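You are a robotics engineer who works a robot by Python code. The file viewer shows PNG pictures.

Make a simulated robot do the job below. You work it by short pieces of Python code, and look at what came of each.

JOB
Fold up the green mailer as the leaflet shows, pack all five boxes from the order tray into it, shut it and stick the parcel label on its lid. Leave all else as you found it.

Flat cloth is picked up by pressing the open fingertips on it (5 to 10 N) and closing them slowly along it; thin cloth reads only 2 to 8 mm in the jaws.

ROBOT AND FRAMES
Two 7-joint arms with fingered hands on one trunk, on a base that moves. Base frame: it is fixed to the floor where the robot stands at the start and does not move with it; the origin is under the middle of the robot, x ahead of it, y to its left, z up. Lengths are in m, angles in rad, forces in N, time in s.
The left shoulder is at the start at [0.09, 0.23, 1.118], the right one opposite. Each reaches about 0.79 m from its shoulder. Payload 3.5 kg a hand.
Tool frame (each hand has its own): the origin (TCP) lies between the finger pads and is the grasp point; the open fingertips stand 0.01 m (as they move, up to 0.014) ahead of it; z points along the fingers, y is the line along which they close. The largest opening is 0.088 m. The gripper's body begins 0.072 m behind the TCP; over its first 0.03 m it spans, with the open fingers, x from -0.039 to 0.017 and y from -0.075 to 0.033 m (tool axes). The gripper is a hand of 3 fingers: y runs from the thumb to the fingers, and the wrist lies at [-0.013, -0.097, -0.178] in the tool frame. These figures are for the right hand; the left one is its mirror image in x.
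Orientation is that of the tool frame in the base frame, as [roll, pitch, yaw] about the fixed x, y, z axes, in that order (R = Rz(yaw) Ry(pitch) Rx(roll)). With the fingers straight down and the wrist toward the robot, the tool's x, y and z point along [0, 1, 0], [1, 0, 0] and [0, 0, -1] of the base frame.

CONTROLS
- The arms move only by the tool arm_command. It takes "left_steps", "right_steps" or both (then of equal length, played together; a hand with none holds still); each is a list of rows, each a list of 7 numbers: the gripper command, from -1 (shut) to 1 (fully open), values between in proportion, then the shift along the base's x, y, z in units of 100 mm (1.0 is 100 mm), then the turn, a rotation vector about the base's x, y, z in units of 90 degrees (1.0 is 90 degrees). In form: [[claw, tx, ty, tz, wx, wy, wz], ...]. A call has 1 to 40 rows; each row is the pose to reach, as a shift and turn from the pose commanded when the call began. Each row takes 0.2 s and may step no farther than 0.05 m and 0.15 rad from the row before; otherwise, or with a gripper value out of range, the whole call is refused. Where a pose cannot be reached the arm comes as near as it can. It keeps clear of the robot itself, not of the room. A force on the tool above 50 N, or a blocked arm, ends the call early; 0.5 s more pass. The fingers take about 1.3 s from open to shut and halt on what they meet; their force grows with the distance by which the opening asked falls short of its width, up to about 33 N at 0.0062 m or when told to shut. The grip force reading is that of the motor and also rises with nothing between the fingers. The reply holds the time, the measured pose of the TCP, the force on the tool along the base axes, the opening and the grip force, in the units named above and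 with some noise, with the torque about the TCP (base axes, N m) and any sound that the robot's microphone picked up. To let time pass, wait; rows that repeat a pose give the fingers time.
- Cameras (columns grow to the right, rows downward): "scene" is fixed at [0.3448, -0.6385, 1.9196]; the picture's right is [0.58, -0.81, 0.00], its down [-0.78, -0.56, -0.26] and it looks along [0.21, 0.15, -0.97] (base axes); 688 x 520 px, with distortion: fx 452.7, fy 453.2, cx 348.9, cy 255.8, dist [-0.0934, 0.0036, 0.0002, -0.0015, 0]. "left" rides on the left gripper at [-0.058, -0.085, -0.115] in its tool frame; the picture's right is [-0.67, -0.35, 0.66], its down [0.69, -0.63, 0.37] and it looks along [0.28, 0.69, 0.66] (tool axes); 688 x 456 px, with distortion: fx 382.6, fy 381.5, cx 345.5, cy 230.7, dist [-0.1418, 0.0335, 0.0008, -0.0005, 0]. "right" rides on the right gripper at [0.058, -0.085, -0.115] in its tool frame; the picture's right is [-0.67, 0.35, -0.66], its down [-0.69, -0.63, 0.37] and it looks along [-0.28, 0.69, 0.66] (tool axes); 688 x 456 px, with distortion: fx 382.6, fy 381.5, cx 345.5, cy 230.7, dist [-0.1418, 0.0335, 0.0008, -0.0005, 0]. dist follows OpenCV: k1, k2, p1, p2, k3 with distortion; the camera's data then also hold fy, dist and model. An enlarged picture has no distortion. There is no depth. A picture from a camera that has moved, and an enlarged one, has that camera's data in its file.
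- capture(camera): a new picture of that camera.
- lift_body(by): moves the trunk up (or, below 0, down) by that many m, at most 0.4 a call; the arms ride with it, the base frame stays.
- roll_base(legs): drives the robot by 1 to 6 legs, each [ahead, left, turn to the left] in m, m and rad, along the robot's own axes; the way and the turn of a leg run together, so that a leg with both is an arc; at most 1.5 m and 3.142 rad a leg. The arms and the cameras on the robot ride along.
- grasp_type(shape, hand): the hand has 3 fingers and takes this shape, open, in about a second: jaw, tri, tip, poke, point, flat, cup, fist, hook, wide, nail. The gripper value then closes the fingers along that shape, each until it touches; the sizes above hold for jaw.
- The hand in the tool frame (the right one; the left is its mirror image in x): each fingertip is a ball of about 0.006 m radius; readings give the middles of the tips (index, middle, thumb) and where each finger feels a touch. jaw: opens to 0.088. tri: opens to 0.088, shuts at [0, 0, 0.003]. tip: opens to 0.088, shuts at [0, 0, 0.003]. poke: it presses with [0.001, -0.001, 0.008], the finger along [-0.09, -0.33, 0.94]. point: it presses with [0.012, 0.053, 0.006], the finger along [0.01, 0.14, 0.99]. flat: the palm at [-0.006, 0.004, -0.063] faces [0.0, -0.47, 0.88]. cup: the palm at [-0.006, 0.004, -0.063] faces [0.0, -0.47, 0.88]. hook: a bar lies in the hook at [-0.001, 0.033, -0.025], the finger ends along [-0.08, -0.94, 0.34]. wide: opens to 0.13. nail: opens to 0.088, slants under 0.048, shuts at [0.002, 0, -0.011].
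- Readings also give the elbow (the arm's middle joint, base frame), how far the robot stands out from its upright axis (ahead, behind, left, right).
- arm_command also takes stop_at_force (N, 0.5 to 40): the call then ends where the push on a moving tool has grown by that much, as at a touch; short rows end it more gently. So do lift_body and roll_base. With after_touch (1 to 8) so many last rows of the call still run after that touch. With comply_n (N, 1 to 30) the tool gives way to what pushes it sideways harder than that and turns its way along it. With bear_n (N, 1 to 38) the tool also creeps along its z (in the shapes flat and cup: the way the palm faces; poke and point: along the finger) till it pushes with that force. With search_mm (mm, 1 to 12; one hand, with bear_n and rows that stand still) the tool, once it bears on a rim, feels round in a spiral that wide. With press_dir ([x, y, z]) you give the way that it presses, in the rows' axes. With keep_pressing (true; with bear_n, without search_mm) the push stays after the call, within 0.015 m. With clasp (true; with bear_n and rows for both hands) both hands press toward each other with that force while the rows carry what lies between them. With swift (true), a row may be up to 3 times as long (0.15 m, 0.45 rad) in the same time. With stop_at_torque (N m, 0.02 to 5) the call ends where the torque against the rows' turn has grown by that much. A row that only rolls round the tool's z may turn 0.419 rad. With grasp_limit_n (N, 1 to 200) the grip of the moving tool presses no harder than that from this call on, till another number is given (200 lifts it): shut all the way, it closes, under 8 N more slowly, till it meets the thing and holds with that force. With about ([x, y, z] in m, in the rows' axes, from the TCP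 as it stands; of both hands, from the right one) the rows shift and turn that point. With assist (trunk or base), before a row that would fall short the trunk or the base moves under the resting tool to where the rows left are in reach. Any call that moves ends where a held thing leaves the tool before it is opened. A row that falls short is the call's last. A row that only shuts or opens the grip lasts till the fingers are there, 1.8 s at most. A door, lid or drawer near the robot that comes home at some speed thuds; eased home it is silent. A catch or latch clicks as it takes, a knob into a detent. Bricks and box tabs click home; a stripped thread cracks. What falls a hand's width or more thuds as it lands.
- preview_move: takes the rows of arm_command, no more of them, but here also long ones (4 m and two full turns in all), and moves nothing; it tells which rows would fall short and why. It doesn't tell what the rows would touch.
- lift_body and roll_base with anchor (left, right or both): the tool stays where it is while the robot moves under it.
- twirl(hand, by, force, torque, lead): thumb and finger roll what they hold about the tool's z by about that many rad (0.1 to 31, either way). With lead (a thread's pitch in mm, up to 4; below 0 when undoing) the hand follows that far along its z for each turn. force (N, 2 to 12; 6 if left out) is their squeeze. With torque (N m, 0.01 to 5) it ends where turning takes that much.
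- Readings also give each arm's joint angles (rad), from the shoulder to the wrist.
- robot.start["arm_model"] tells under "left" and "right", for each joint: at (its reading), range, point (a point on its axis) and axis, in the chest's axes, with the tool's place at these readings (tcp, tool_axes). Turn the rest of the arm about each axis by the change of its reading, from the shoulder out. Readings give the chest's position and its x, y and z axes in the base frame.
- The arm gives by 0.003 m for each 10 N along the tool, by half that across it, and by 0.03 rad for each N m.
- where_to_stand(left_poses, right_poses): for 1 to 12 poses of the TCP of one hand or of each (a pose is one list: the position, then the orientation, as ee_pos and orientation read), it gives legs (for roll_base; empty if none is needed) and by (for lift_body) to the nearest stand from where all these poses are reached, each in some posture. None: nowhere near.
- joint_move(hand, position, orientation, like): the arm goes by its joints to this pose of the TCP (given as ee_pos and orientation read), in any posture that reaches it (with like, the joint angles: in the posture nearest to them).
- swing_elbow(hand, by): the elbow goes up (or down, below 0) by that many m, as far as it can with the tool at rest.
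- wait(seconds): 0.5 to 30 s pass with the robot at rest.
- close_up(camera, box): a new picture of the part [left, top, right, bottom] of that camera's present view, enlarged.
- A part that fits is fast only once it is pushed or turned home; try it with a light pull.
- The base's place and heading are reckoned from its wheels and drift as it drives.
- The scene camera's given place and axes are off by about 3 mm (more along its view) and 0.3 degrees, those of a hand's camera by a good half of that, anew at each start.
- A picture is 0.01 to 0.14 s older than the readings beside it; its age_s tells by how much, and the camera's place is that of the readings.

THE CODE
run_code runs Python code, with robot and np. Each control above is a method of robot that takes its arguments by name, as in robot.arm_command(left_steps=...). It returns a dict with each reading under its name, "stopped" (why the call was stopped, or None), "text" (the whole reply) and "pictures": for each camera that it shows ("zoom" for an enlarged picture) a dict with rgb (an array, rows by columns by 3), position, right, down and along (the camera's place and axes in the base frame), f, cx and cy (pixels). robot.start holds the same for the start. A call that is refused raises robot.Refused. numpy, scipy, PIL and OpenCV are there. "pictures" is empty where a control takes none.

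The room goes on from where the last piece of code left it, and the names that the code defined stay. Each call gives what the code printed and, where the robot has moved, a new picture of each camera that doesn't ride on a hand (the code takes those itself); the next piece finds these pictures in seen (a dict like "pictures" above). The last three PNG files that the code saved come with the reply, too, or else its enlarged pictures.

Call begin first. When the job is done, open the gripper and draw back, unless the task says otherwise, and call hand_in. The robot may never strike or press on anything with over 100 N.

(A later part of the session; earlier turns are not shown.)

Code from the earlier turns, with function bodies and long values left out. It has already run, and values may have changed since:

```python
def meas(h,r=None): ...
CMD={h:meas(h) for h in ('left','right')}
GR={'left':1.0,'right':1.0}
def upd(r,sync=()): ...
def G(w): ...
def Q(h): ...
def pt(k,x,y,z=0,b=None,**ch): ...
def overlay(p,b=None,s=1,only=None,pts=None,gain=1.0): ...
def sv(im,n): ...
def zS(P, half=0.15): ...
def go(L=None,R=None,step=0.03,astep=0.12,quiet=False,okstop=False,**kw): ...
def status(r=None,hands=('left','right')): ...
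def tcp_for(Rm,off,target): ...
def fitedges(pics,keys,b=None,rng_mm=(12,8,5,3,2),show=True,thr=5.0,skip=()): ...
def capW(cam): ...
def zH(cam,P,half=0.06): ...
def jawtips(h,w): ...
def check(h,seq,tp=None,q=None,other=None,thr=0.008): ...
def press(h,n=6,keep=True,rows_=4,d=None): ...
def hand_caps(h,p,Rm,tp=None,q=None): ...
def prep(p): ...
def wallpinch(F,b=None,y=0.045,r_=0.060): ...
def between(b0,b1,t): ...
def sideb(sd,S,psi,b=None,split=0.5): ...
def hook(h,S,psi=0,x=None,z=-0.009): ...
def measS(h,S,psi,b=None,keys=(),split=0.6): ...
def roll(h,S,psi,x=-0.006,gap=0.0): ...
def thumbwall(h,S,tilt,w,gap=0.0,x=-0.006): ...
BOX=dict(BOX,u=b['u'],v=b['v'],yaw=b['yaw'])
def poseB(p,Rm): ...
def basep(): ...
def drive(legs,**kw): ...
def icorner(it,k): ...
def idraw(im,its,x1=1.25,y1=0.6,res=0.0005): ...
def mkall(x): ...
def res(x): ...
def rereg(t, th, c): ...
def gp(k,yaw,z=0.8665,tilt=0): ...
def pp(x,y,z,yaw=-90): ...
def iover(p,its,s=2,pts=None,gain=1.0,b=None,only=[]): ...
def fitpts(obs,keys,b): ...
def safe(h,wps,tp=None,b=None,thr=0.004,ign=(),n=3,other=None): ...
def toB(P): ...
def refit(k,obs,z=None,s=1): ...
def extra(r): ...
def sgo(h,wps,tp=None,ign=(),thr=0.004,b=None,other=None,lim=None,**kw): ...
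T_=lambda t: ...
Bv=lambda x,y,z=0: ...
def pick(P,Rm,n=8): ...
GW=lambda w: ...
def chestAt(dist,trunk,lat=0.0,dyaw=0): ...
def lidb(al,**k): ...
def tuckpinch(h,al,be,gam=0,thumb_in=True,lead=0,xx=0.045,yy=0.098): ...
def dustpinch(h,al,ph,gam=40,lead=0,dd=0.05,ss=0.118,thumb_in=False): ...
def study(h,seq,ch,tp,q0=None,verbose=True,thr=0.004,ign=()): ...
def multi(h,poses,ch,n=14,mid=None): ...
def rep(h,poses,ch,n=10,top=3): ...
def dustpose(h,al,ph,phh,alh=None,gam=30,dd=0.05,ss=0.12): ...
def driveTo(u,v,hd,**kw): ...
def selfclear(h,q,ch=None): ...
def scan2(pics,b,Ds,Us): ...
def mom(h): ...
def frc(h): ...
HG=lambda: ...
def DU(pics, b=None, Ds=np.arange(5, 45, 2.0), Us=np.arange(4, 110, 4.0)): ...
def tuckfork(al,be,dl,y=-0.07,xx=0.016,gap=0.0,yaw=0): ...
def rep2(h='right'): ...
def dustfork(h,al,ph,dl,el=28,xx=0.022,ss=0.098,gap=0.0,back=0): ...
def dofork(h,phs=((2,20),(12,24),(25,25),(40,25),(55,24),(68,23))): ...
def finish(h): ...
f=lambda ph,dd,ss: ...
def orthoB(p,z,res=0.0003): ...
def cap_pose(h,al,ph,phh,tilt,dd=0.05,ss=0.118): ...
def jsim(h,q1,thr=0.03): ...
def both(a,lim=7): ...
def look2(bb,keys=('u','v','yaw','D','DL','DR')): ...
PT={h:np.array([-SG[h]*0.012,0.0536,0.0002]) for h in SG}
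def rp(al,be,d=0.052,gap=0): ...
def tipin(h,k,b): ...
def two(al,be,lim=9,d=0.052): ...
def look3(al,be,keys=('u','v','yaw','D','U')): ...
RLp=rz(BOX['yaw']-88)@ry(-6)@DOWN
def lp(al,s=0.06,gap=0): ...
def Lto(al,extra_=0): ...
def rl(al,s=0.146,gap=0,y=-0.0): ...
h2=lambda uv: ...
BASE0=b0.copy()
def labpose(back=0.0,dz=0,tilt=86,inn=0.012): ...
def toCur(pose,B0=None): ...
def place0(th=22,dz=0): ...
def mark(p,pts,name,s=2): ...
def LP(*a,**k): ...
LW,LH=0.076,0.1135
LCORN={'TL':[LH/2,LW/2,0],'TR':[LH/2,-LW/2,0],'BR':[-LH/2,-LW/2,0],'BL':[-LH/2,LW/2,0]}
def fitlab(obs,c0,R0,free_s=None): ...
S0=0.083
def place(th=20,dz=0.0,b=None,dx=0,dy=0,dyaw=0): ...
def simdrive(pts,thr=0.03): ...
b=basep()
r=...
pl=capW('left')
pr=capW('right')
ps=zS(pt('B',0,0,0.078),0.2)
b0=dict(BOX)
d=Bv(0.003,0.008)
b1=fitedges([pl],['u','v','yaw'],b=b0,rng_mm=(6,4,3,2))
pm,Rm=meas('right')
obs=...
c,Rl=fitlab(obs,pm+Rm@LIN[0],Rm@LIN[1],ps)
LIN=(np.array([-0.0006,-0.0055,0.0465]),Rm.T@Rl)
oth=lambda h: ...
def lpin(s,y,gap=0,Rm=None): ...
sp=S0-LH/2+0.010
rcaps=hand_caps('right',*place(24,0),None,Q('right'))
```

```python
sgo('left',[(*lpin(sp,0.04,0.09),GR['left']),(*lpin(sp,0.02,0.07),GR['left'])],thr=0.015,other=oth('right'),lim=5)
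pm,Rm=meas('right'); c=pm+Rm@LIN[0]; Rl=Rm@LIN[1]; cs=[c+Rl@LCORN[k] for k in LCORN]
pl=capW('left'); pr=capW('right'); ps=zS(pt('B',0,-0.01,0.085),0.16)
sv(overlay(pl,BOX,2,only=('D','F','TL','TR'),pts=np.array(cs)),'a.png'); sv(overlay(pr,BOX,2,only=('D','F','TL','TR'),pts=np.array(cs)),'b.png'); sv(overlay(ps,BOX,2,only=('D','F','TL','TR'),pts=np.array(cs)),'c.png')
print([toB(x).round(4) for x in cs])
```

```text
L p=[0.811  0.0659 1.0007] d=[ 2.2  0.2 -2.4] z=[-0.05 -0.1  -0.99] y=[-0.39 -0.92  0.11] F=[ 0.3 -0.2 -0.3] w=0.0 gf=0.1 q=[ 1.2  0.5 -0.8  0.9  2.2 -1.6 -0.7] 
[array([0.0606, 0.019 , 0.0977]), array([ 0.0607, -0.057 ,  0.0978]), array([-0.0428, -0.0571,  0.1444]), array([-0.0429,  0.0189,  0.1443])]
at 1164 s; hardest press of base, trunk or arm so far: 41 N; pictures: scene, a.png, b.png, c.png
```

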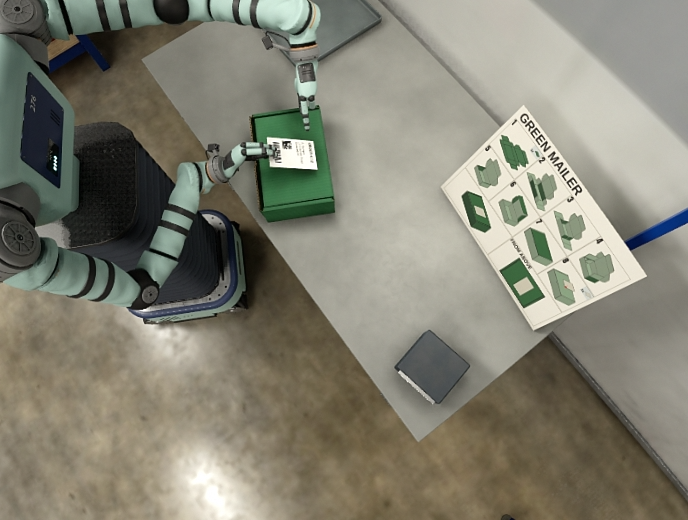

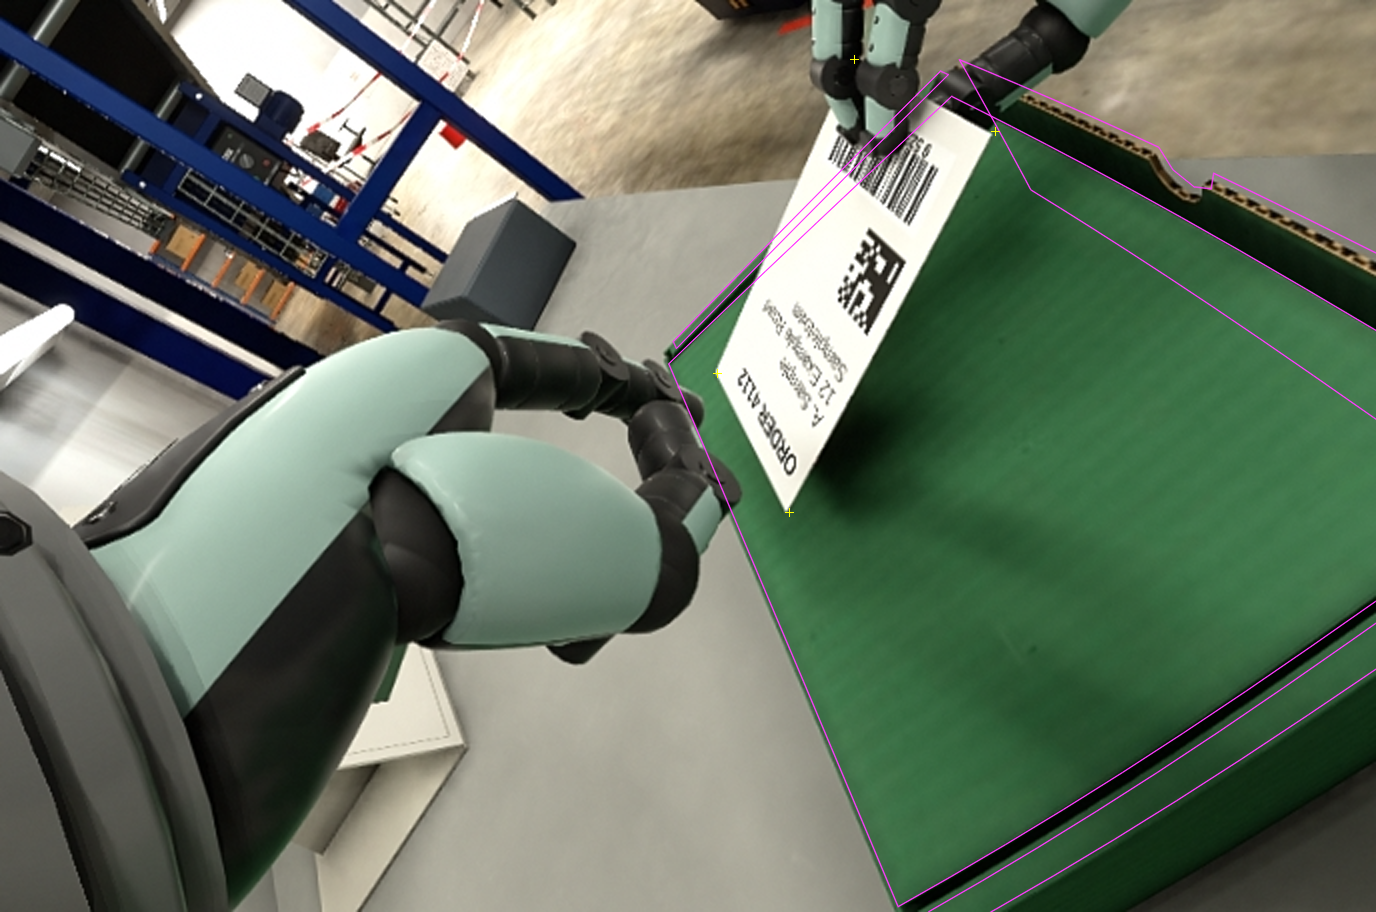

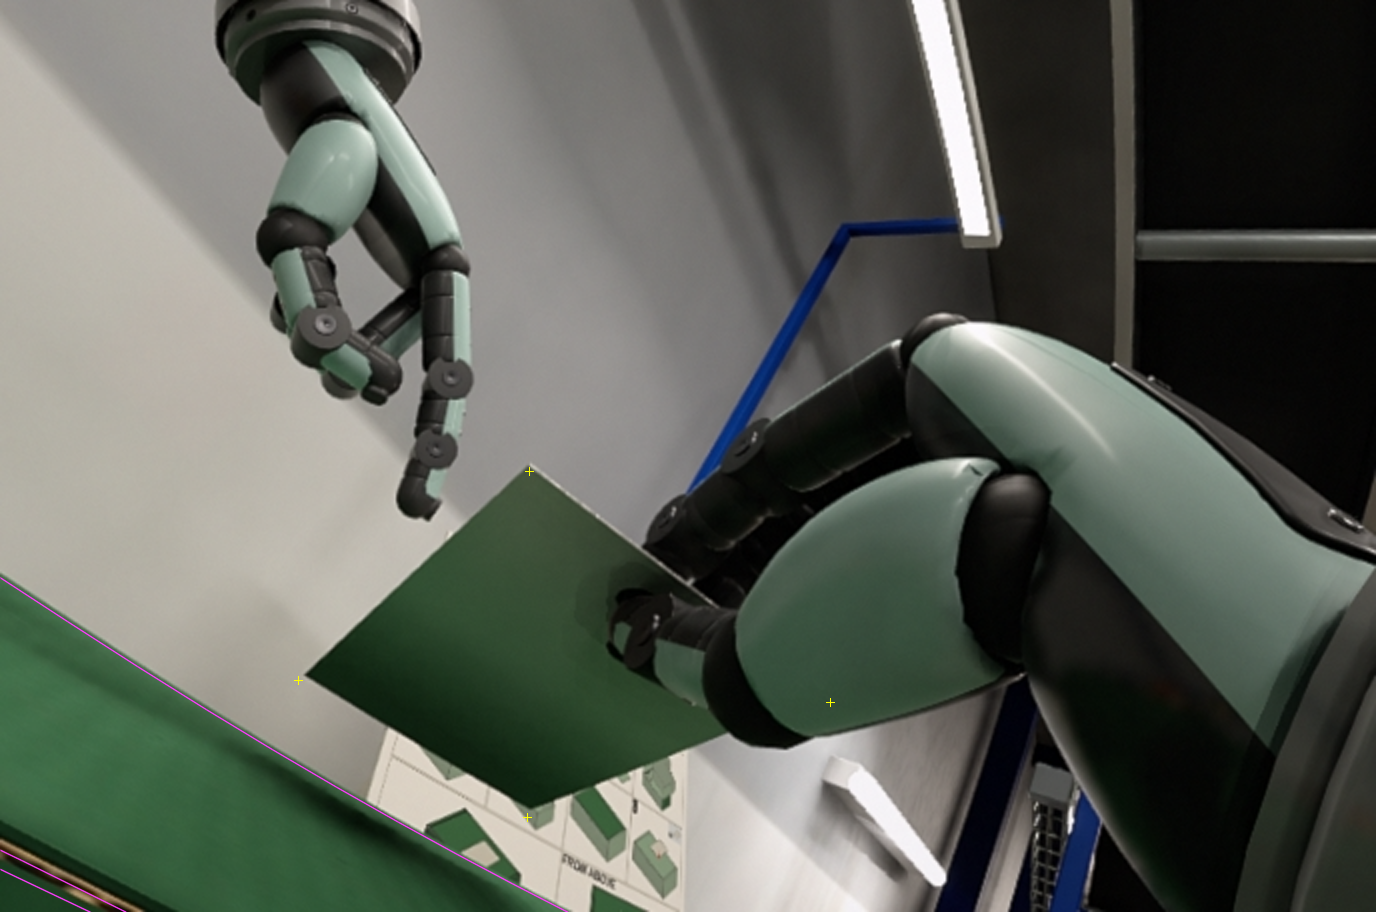

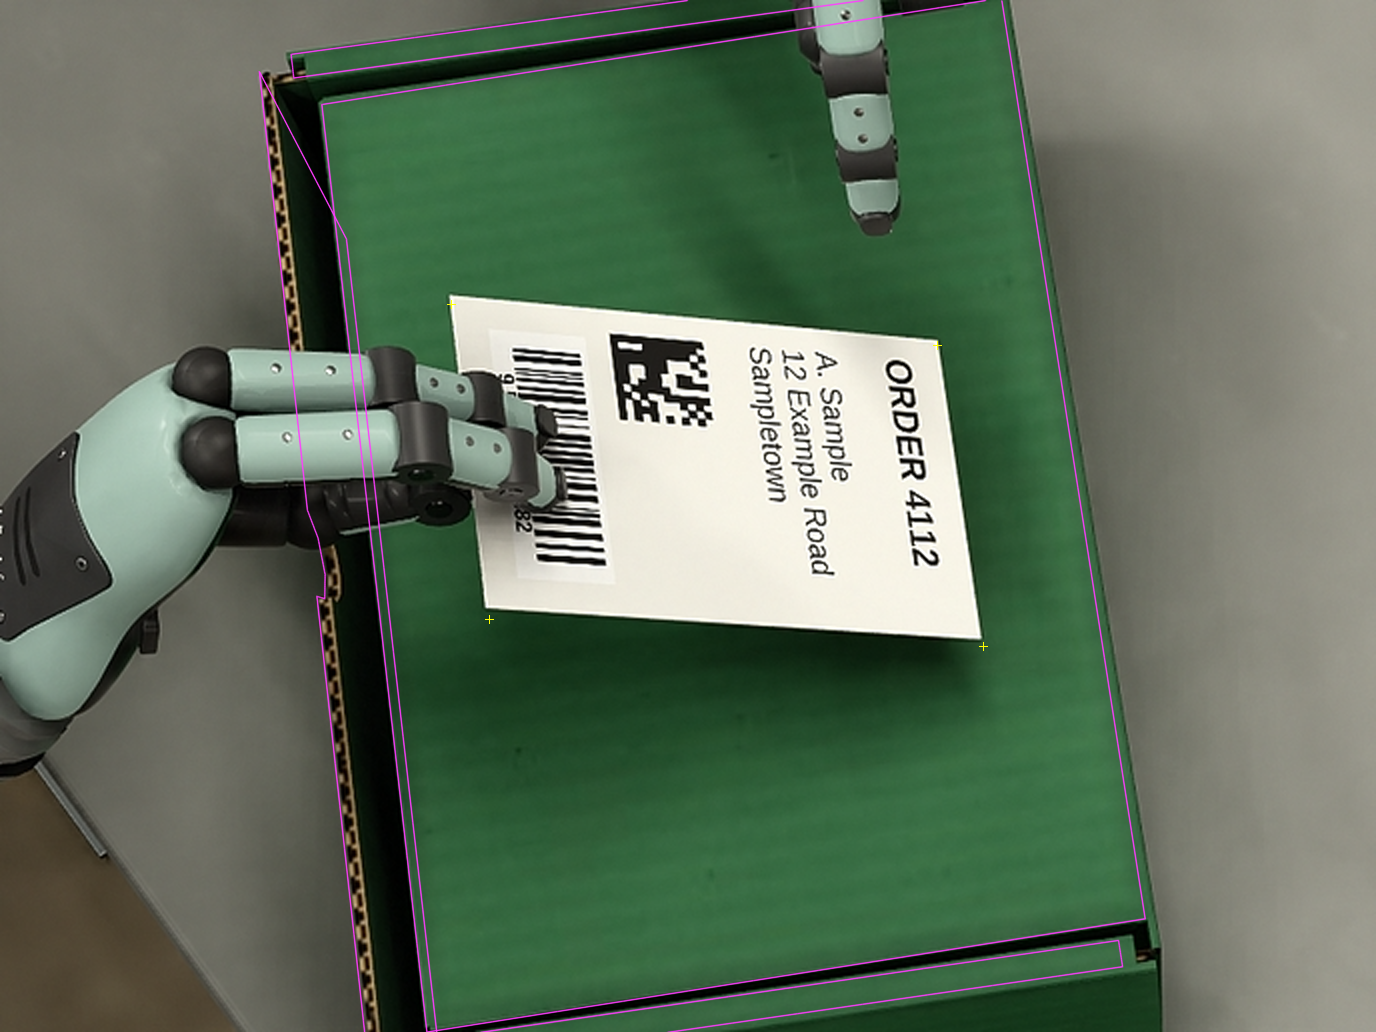

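```python
sgo('right',[(*place(22,0.008),-1),(*place(22,-0.001),-1)],thr=0.008,other=oth('left'),lim=2.5,step=0.006)
pm,Rm=meas('right'); c=pm+Rm@LIN[0]; Rl=Rm@LIN[1]; cs=[c+Rl@LCORN[k] for k in LCORN]
tgt=[pt('D',S0+a*LH/2,0,-0.003)+Bv(0,-0.0195+b_*LW/2) for a in (-1,1) for b_ in (-1,1)]
pl=capW('left'); pr=zH('right',(cs[0]+cs[1])/2,0.07); ps=zS(pt('B',0,-0.01,0.085),0.16)
sv(overlay(pl,BOX,2,only=('D',),pts=np.array(tgt)),'a.png'); sv(overlay(pr,BOX,2,only=(),pts=np.array(tgt)),'b.png'); sv(overlay(ps,BOX,2,only=('D',),pts=np.array(tgt)),'c.png')
print([toB(x).round(4) for x in cs])
```

```text
R p=[0.6844 0.0212 0.9685] d=[ 1.   0.7 -0.9] z=[ 0.89 -0.38 -0.24] y=[ 0.18 -0.18  0.97] F=[ 1.  -0.7 -0.2] w=0.004 gf=11.8 q=[ 0.4  0.2 -1.   1.6  1.1  1.4 -1.6] touch: [[0.0035, 0.001, 0.002], [-0.01, 0.0025, 0.0019], [0.0006, 0.0011, 0.0006]]
[array([0.0618, 0.0196, 0.0777]), array([ 0.0617, -0.0564,  0.0775]), array([-0.0433, -0.0564,  0.1205]), array([-0.0433,  0.0196,  0.1206])]
at 1165 s; hardest press of base, trunk or arm so far: 41 N; pictures: scene, a.png, b.png, c.png
```

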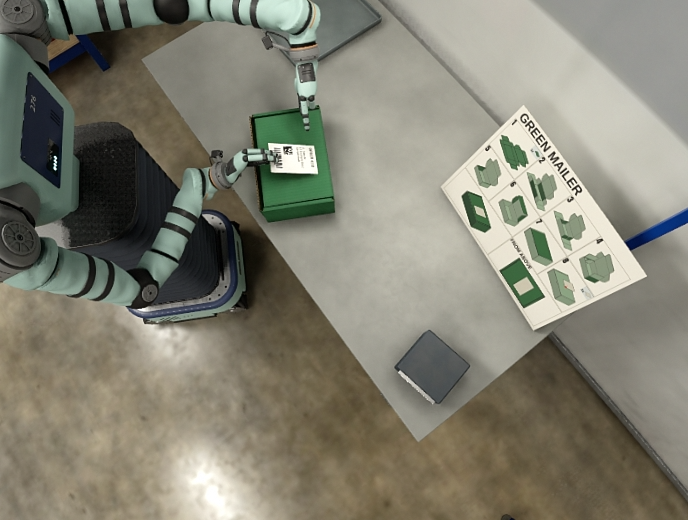

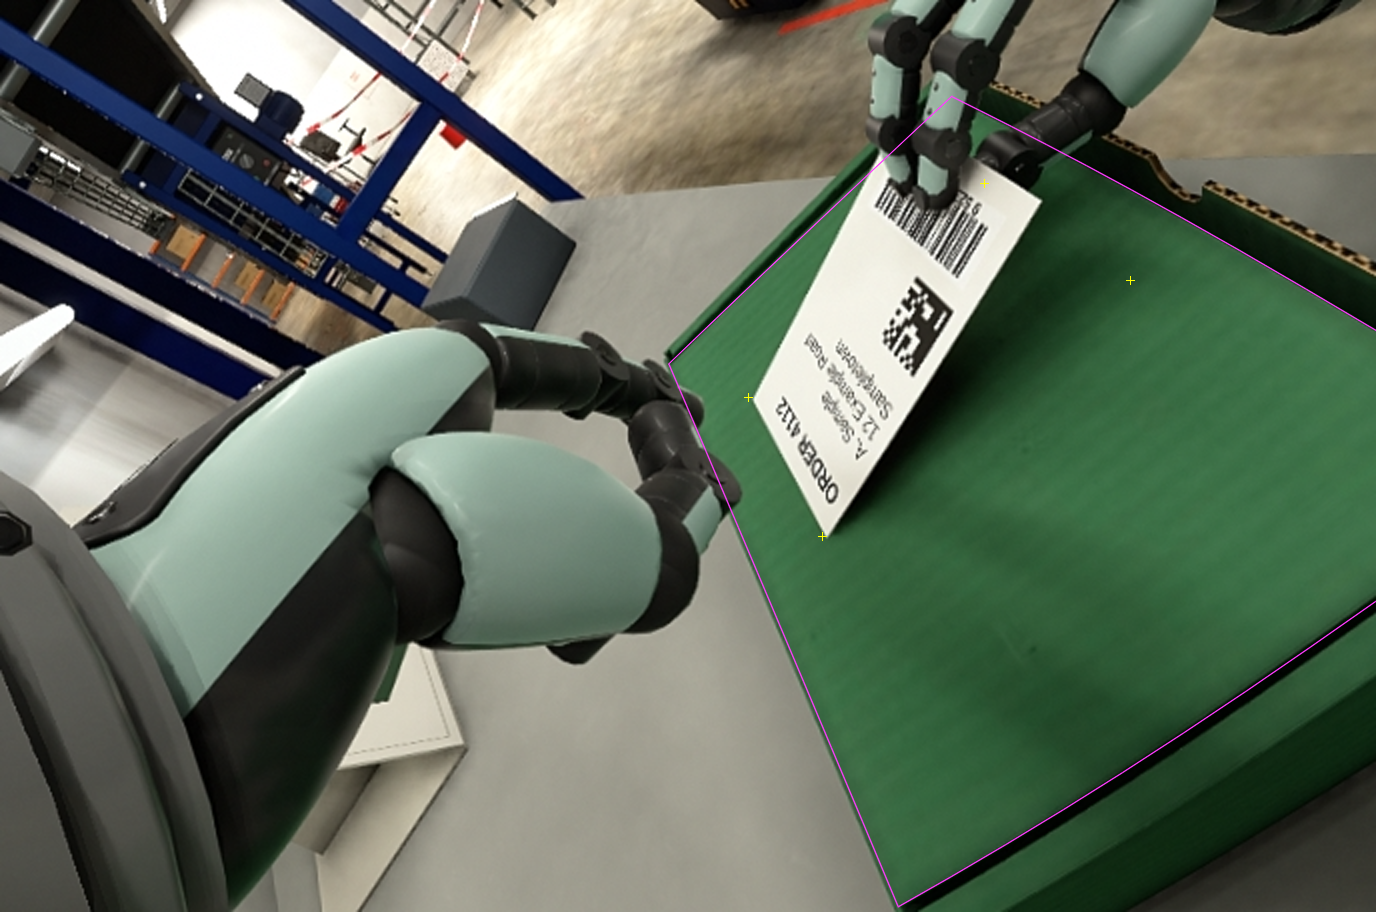

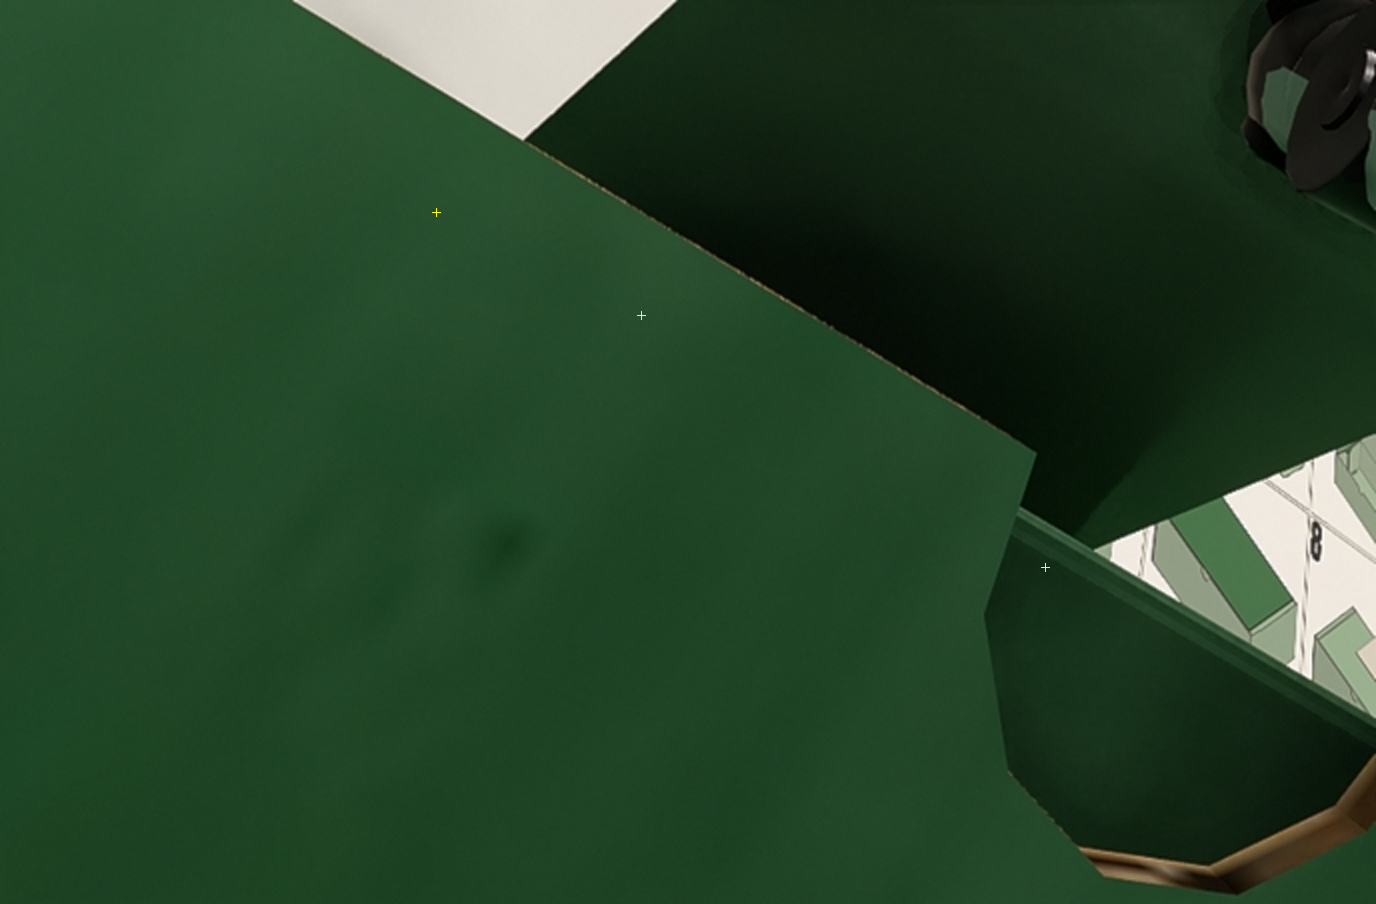

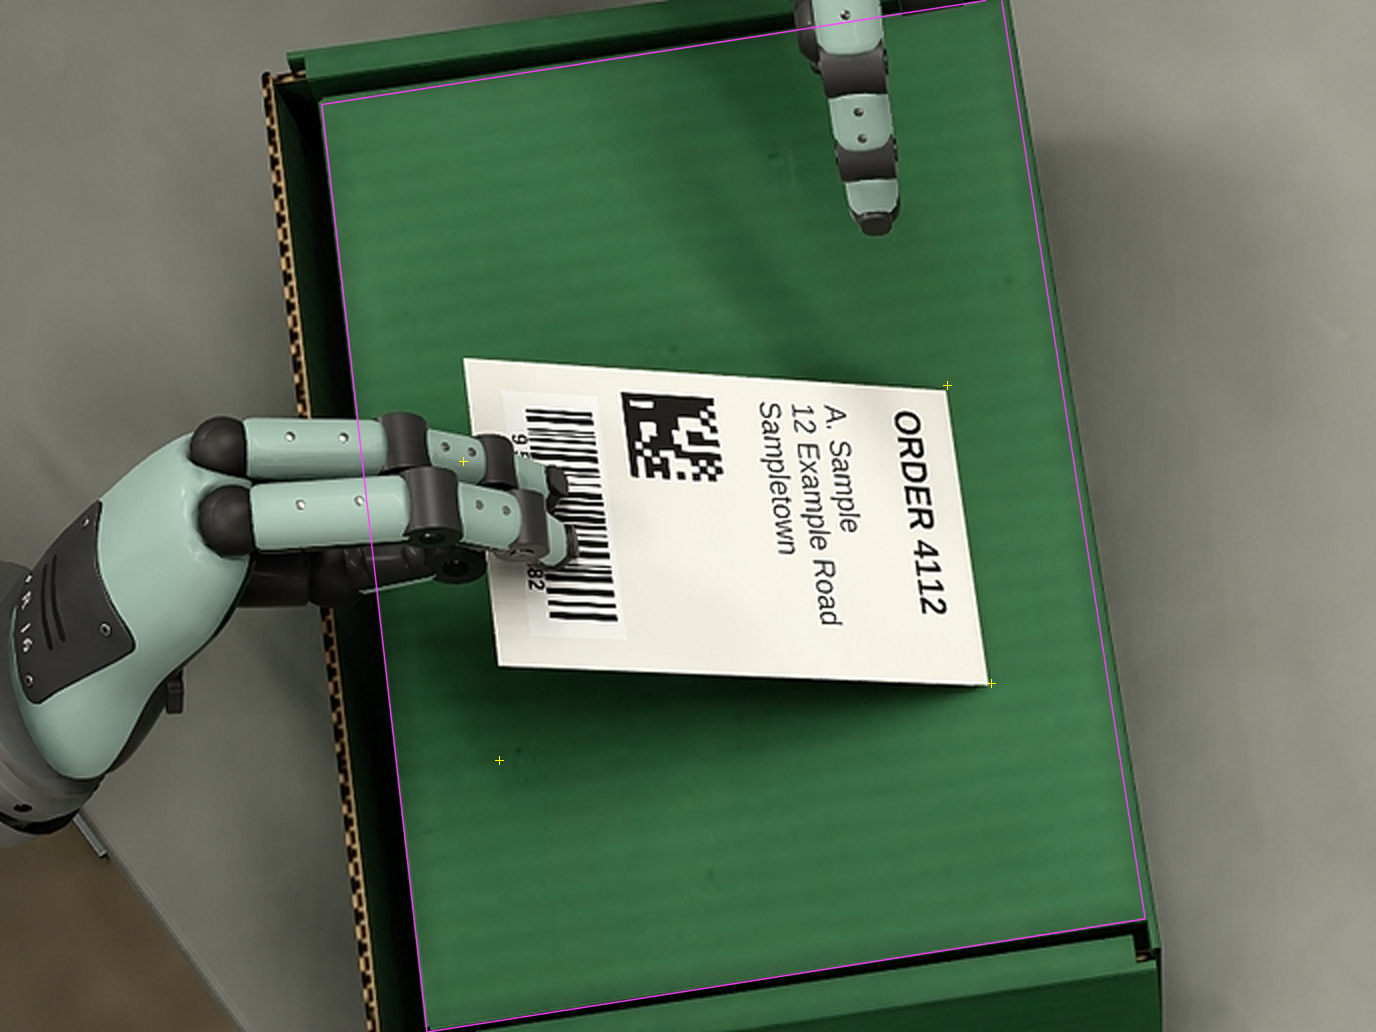

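```python
sp=S0-LH/2+0.014
sgo('left',[(*lpin(sp,-0.0195,0.05),GR['left']),(*lpin(sp,-0.0195,0.022),GR['left'])],thr=0.012,other=oth('right'),lim=3)
r=go(L=[(*lpin(sp,-0.0195,0.002),GR['left'])],step=0.002,stop_at_force=1.5); print(r['stopped'])
print(toB(meas('left')[0]+meas('left')[1]@PT['left']))
status()
pl=capW('left'); ps=zS(pt('B',0,-0.01,0.085),0.16)
sv(overlay(pl,BOX,2,only=('D',),pts=np.array(tgt)),'a.png'); sv(overlay(ps,BOX,2,only=('D',),pts=np.array(tgt)),'c.png')
```

```text
L p=[0.7896 0.0297 0.953 ] d=[ 0.  -1.4 -2. ] z=[-0.05 -0.09 -0.99] y=[-0.39 -0.91  0.11] F=[-0.4 -0.3 -0.7] w=0.0 gf=0.1 q=[ 1.2  0.4 -0.8  0.8  2.1 -1.5 -0.8] 
  >> stopped in row 10 (left hand): the force on the tool changed by as much as was asked; the commanded pose now lies on the row's line, as far along as the tool got
L p=[0.7902 0.0316 0.9363] d=[0. 0. 0.] z=[-0.05 -0.1  -0.99] y=[-0.39 -0.92  0.11] F=[ 0.  -0.1  0.1] w=0.0 gf=0.1 q=[ 1.2  0.4 -0.8  0.7  2.1 -1.4 -0.8] touch: [[-0.0123, 0.0529, 0.0051], -, -]
stopped in row 10 (left hand): the force on the tool changed by as much as was asked; the commanded pose now lies on the row's line, as far along as the tool got
[ 0.0469 -0.0188  0.0889]
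L p=[0.7902 0.0316 0.9363] d=[0. 0. 0.] z=[-0.05 -0.1  -0.99] y=[-0.39 -0.92  0.11] F=[ 0.  -0.1  0.1] w=0.0 gf=0.1 q=[ 1.2  0.4 -0.8  0.7  2.1 -1.4 -0.8] touch: [[-0.0123, 0.0529, 0.0051], -, -]
R p=[0.684  0.0207 0.9682] d=[ 0.6  0.3 -1.2] z=[ 0.89 -0.38 -0.24] y=[ 0.18 -0.18  0.97] F=[-0.1 -1.2 -0.4] w=0.004 gf=11.7 q=[ 0.4  0.2 -1.   1.6  1.1  1.4 -1.6] touch: [[0.0046, 0.0003, 0.0006], [-0.0099, 0.0022, 0.0017], [0.0007, 0.0003, 0.0022]]
at 1172 s; hardest press of base, trunk or arm so far: 41 N; pictures: scene, a.png, c.png
```

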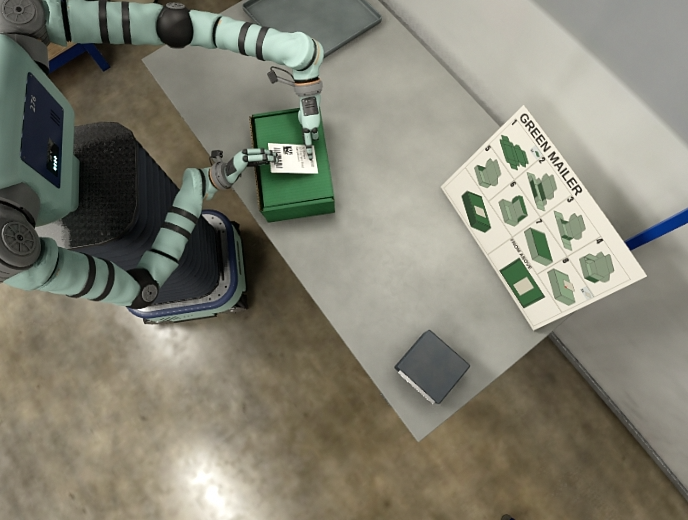

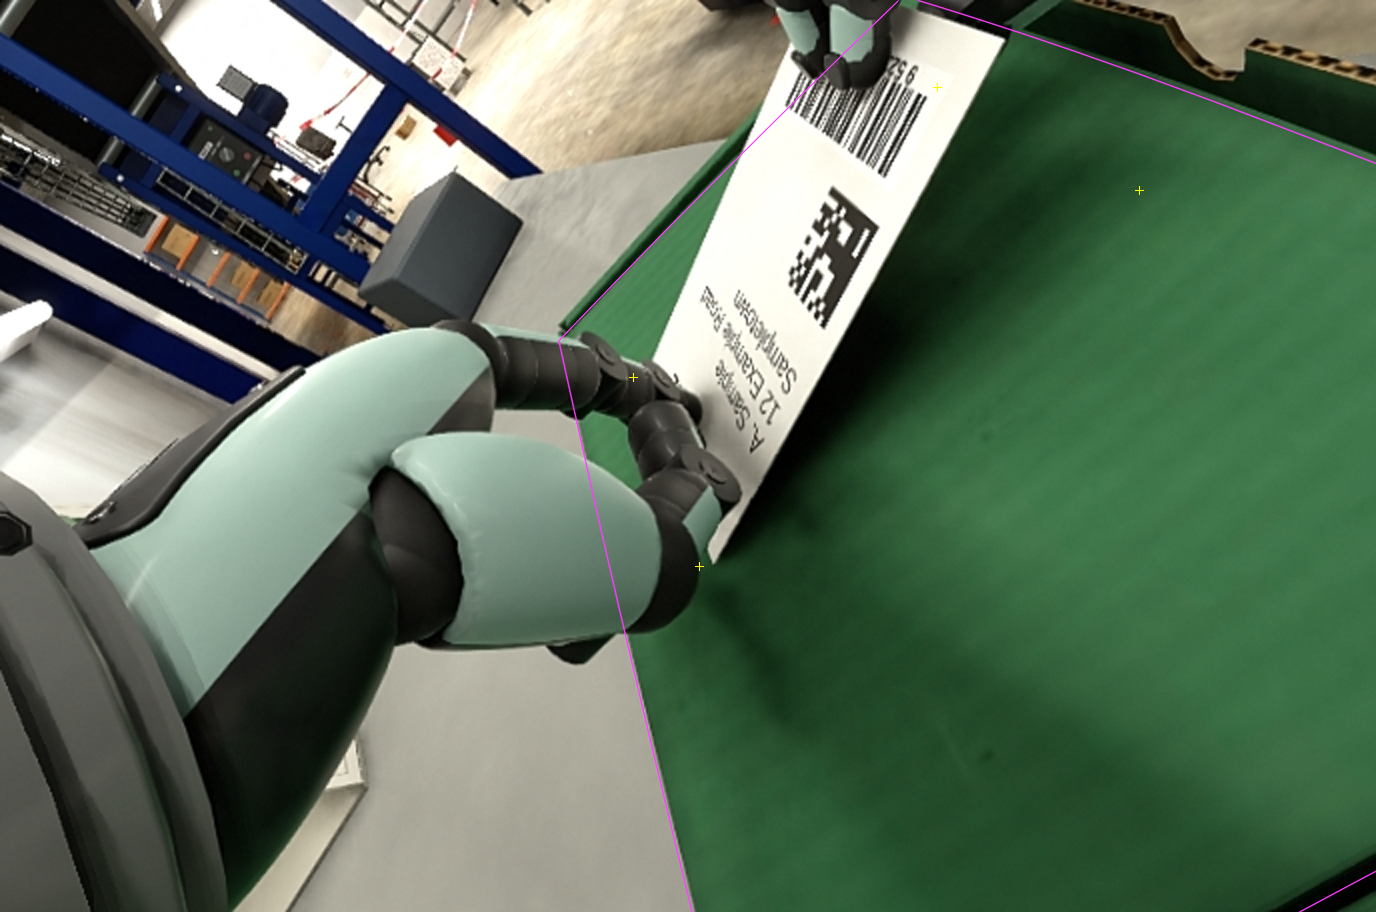

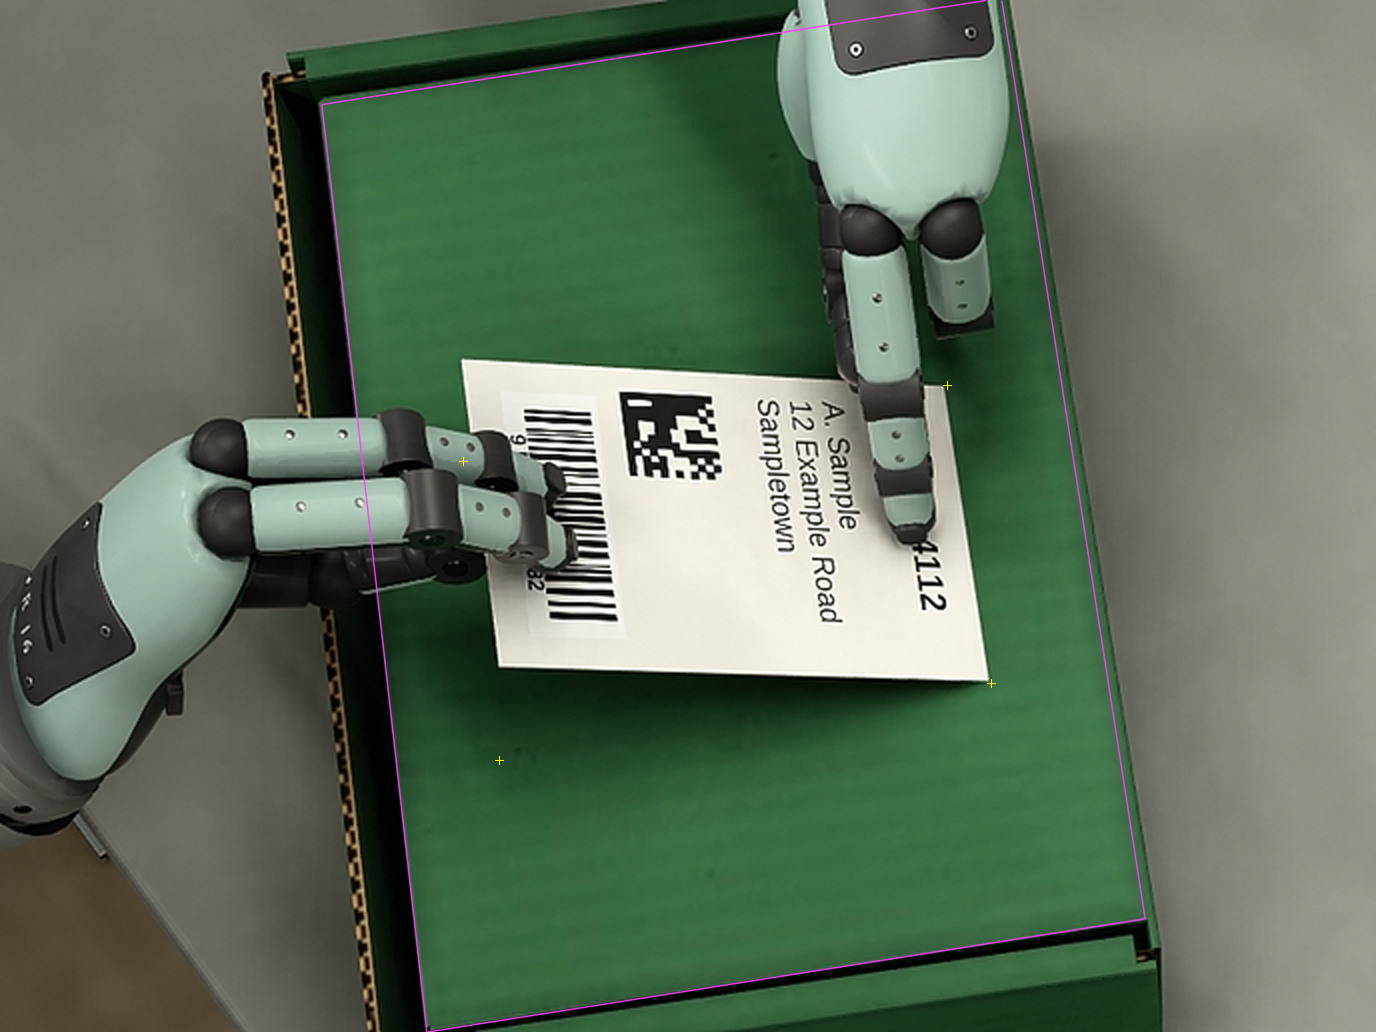

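```python
press('left',2.5,True,5,d=[0,0,-1])
p,Rm=CMD['right']; e=(Rm@LIN[1])[:,0]
wps=[(p-e*0.012,Rm,G(0.012)),(p-e*0.035+[0,0,-0.004],Rm,G(0.012))]
assert safe('right',wps,tp=jawtips('right',0.014),thr=0.008)
r=upd(robot.arm_command(right_steps=[[G(0.012),0,0,0,0,0,0]]*3)); GR['right']=G(0.012); status()
ps=zS(pt('B',0,-0.01,0.085),0.16); sv(overlay(ps,BOX,2,only=('D',),pts=np.array(tgt)),'b.png')
r=go(R=wps,step=0.003,stop_at_force=4,okstop=True); print(r['stopped']); status()
pl=capW('left'); ps=zS(pt('B',0,-0.01,0.085),0.16)
sv(overlay(pl,BOX,2,only=('D',),pts=np.array(tgt)),'a.png'); sv(overlay(ps,BOX,2,only=('D',),pts=np.array(tgt)),'c.png')
```

```text
L p=[0.7906 0.0299 0.935 ] d=[0. 0. 0.] z=[-0.05 -0.1  -0.99] y=[-0.39 -0.92  0.11] F=[ 1.3 -0.   3.2] w=0.0808 gf=0.0 q=[ 1.2  0.3 -0.8  0.7  2.1 -1.4 -0.8] touch: [[-0.0158, 0.056, 0.0044], -, -]
L p=[0.7907 0.03   0.9349] d=[ 0.1  0.1 -0.1] z=[-0.05 -0.1  -0.99] y=[-0.39 -0.92  0.11] F=[ 1.2 -1.3  1.8] w=0.0 gf=0.0 q=[ 1.2  0.4 -0.8  0.7  2.1 -1.4 -0.8] touch: [[-0.0153, 0.0546, 0.0033], -, -]
R p=[0.684  0.0206 0.9681] d=[ 0.6  0.2 -1.3] z=[ 0.89 -0.38 -0.24] y=[ 0.18 -0.18  0.97] F=[ 0.1 -0.1 -0.8] w=0.0113 gf=0.0 q=[ 0.4  0.2 -1.   1.6  1.1  1.4 -1.6] touch: [-, -, [0.002, -0.0021, 0.0022]]
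R p=[0.6532 0.0353 0.9766] d=[-0.9  0.8 -1.9] z=[ 0.89 -0.38 -0.24] y=[ 0.18 -0.18  0.97] F=[ 0.1 -0.8 -0.7] w=0.0116 gf=0.1 q=[ 0.3  0.2 -1.   1.7  1.1  1.4 -1.7] 
None
L p=[0.7911 0.0306 0.9298] d=[ 0.4  0.7 -5.2] z=[-0.05 -0.09 -0.99] y=[-0.39 -0.92  0.11] F=[-0.6  0.8  0.4] w=0.0 gf=0.1 q=[ 1.2  0.3 -0.8  0.7  2.1 -1.4 -0.8] 
R p=[0.6532 0.0353 0.9766] d=[-0.9  0.8 -1.9] z=[ 0.89 -0.38 -0.24] y=[ 0.18 -0.18  0.97] F=[ 0.1 -0.8 -0.7] w=0.0116 gf=0.1 q=[ 0.3  0.2 -1.   1.7  1.1  1.4 -1.7]
at 1178 s; hardest press of base, trunk or arm so far: 41 N; pictures: scene, b.png, a.png, c.png
```

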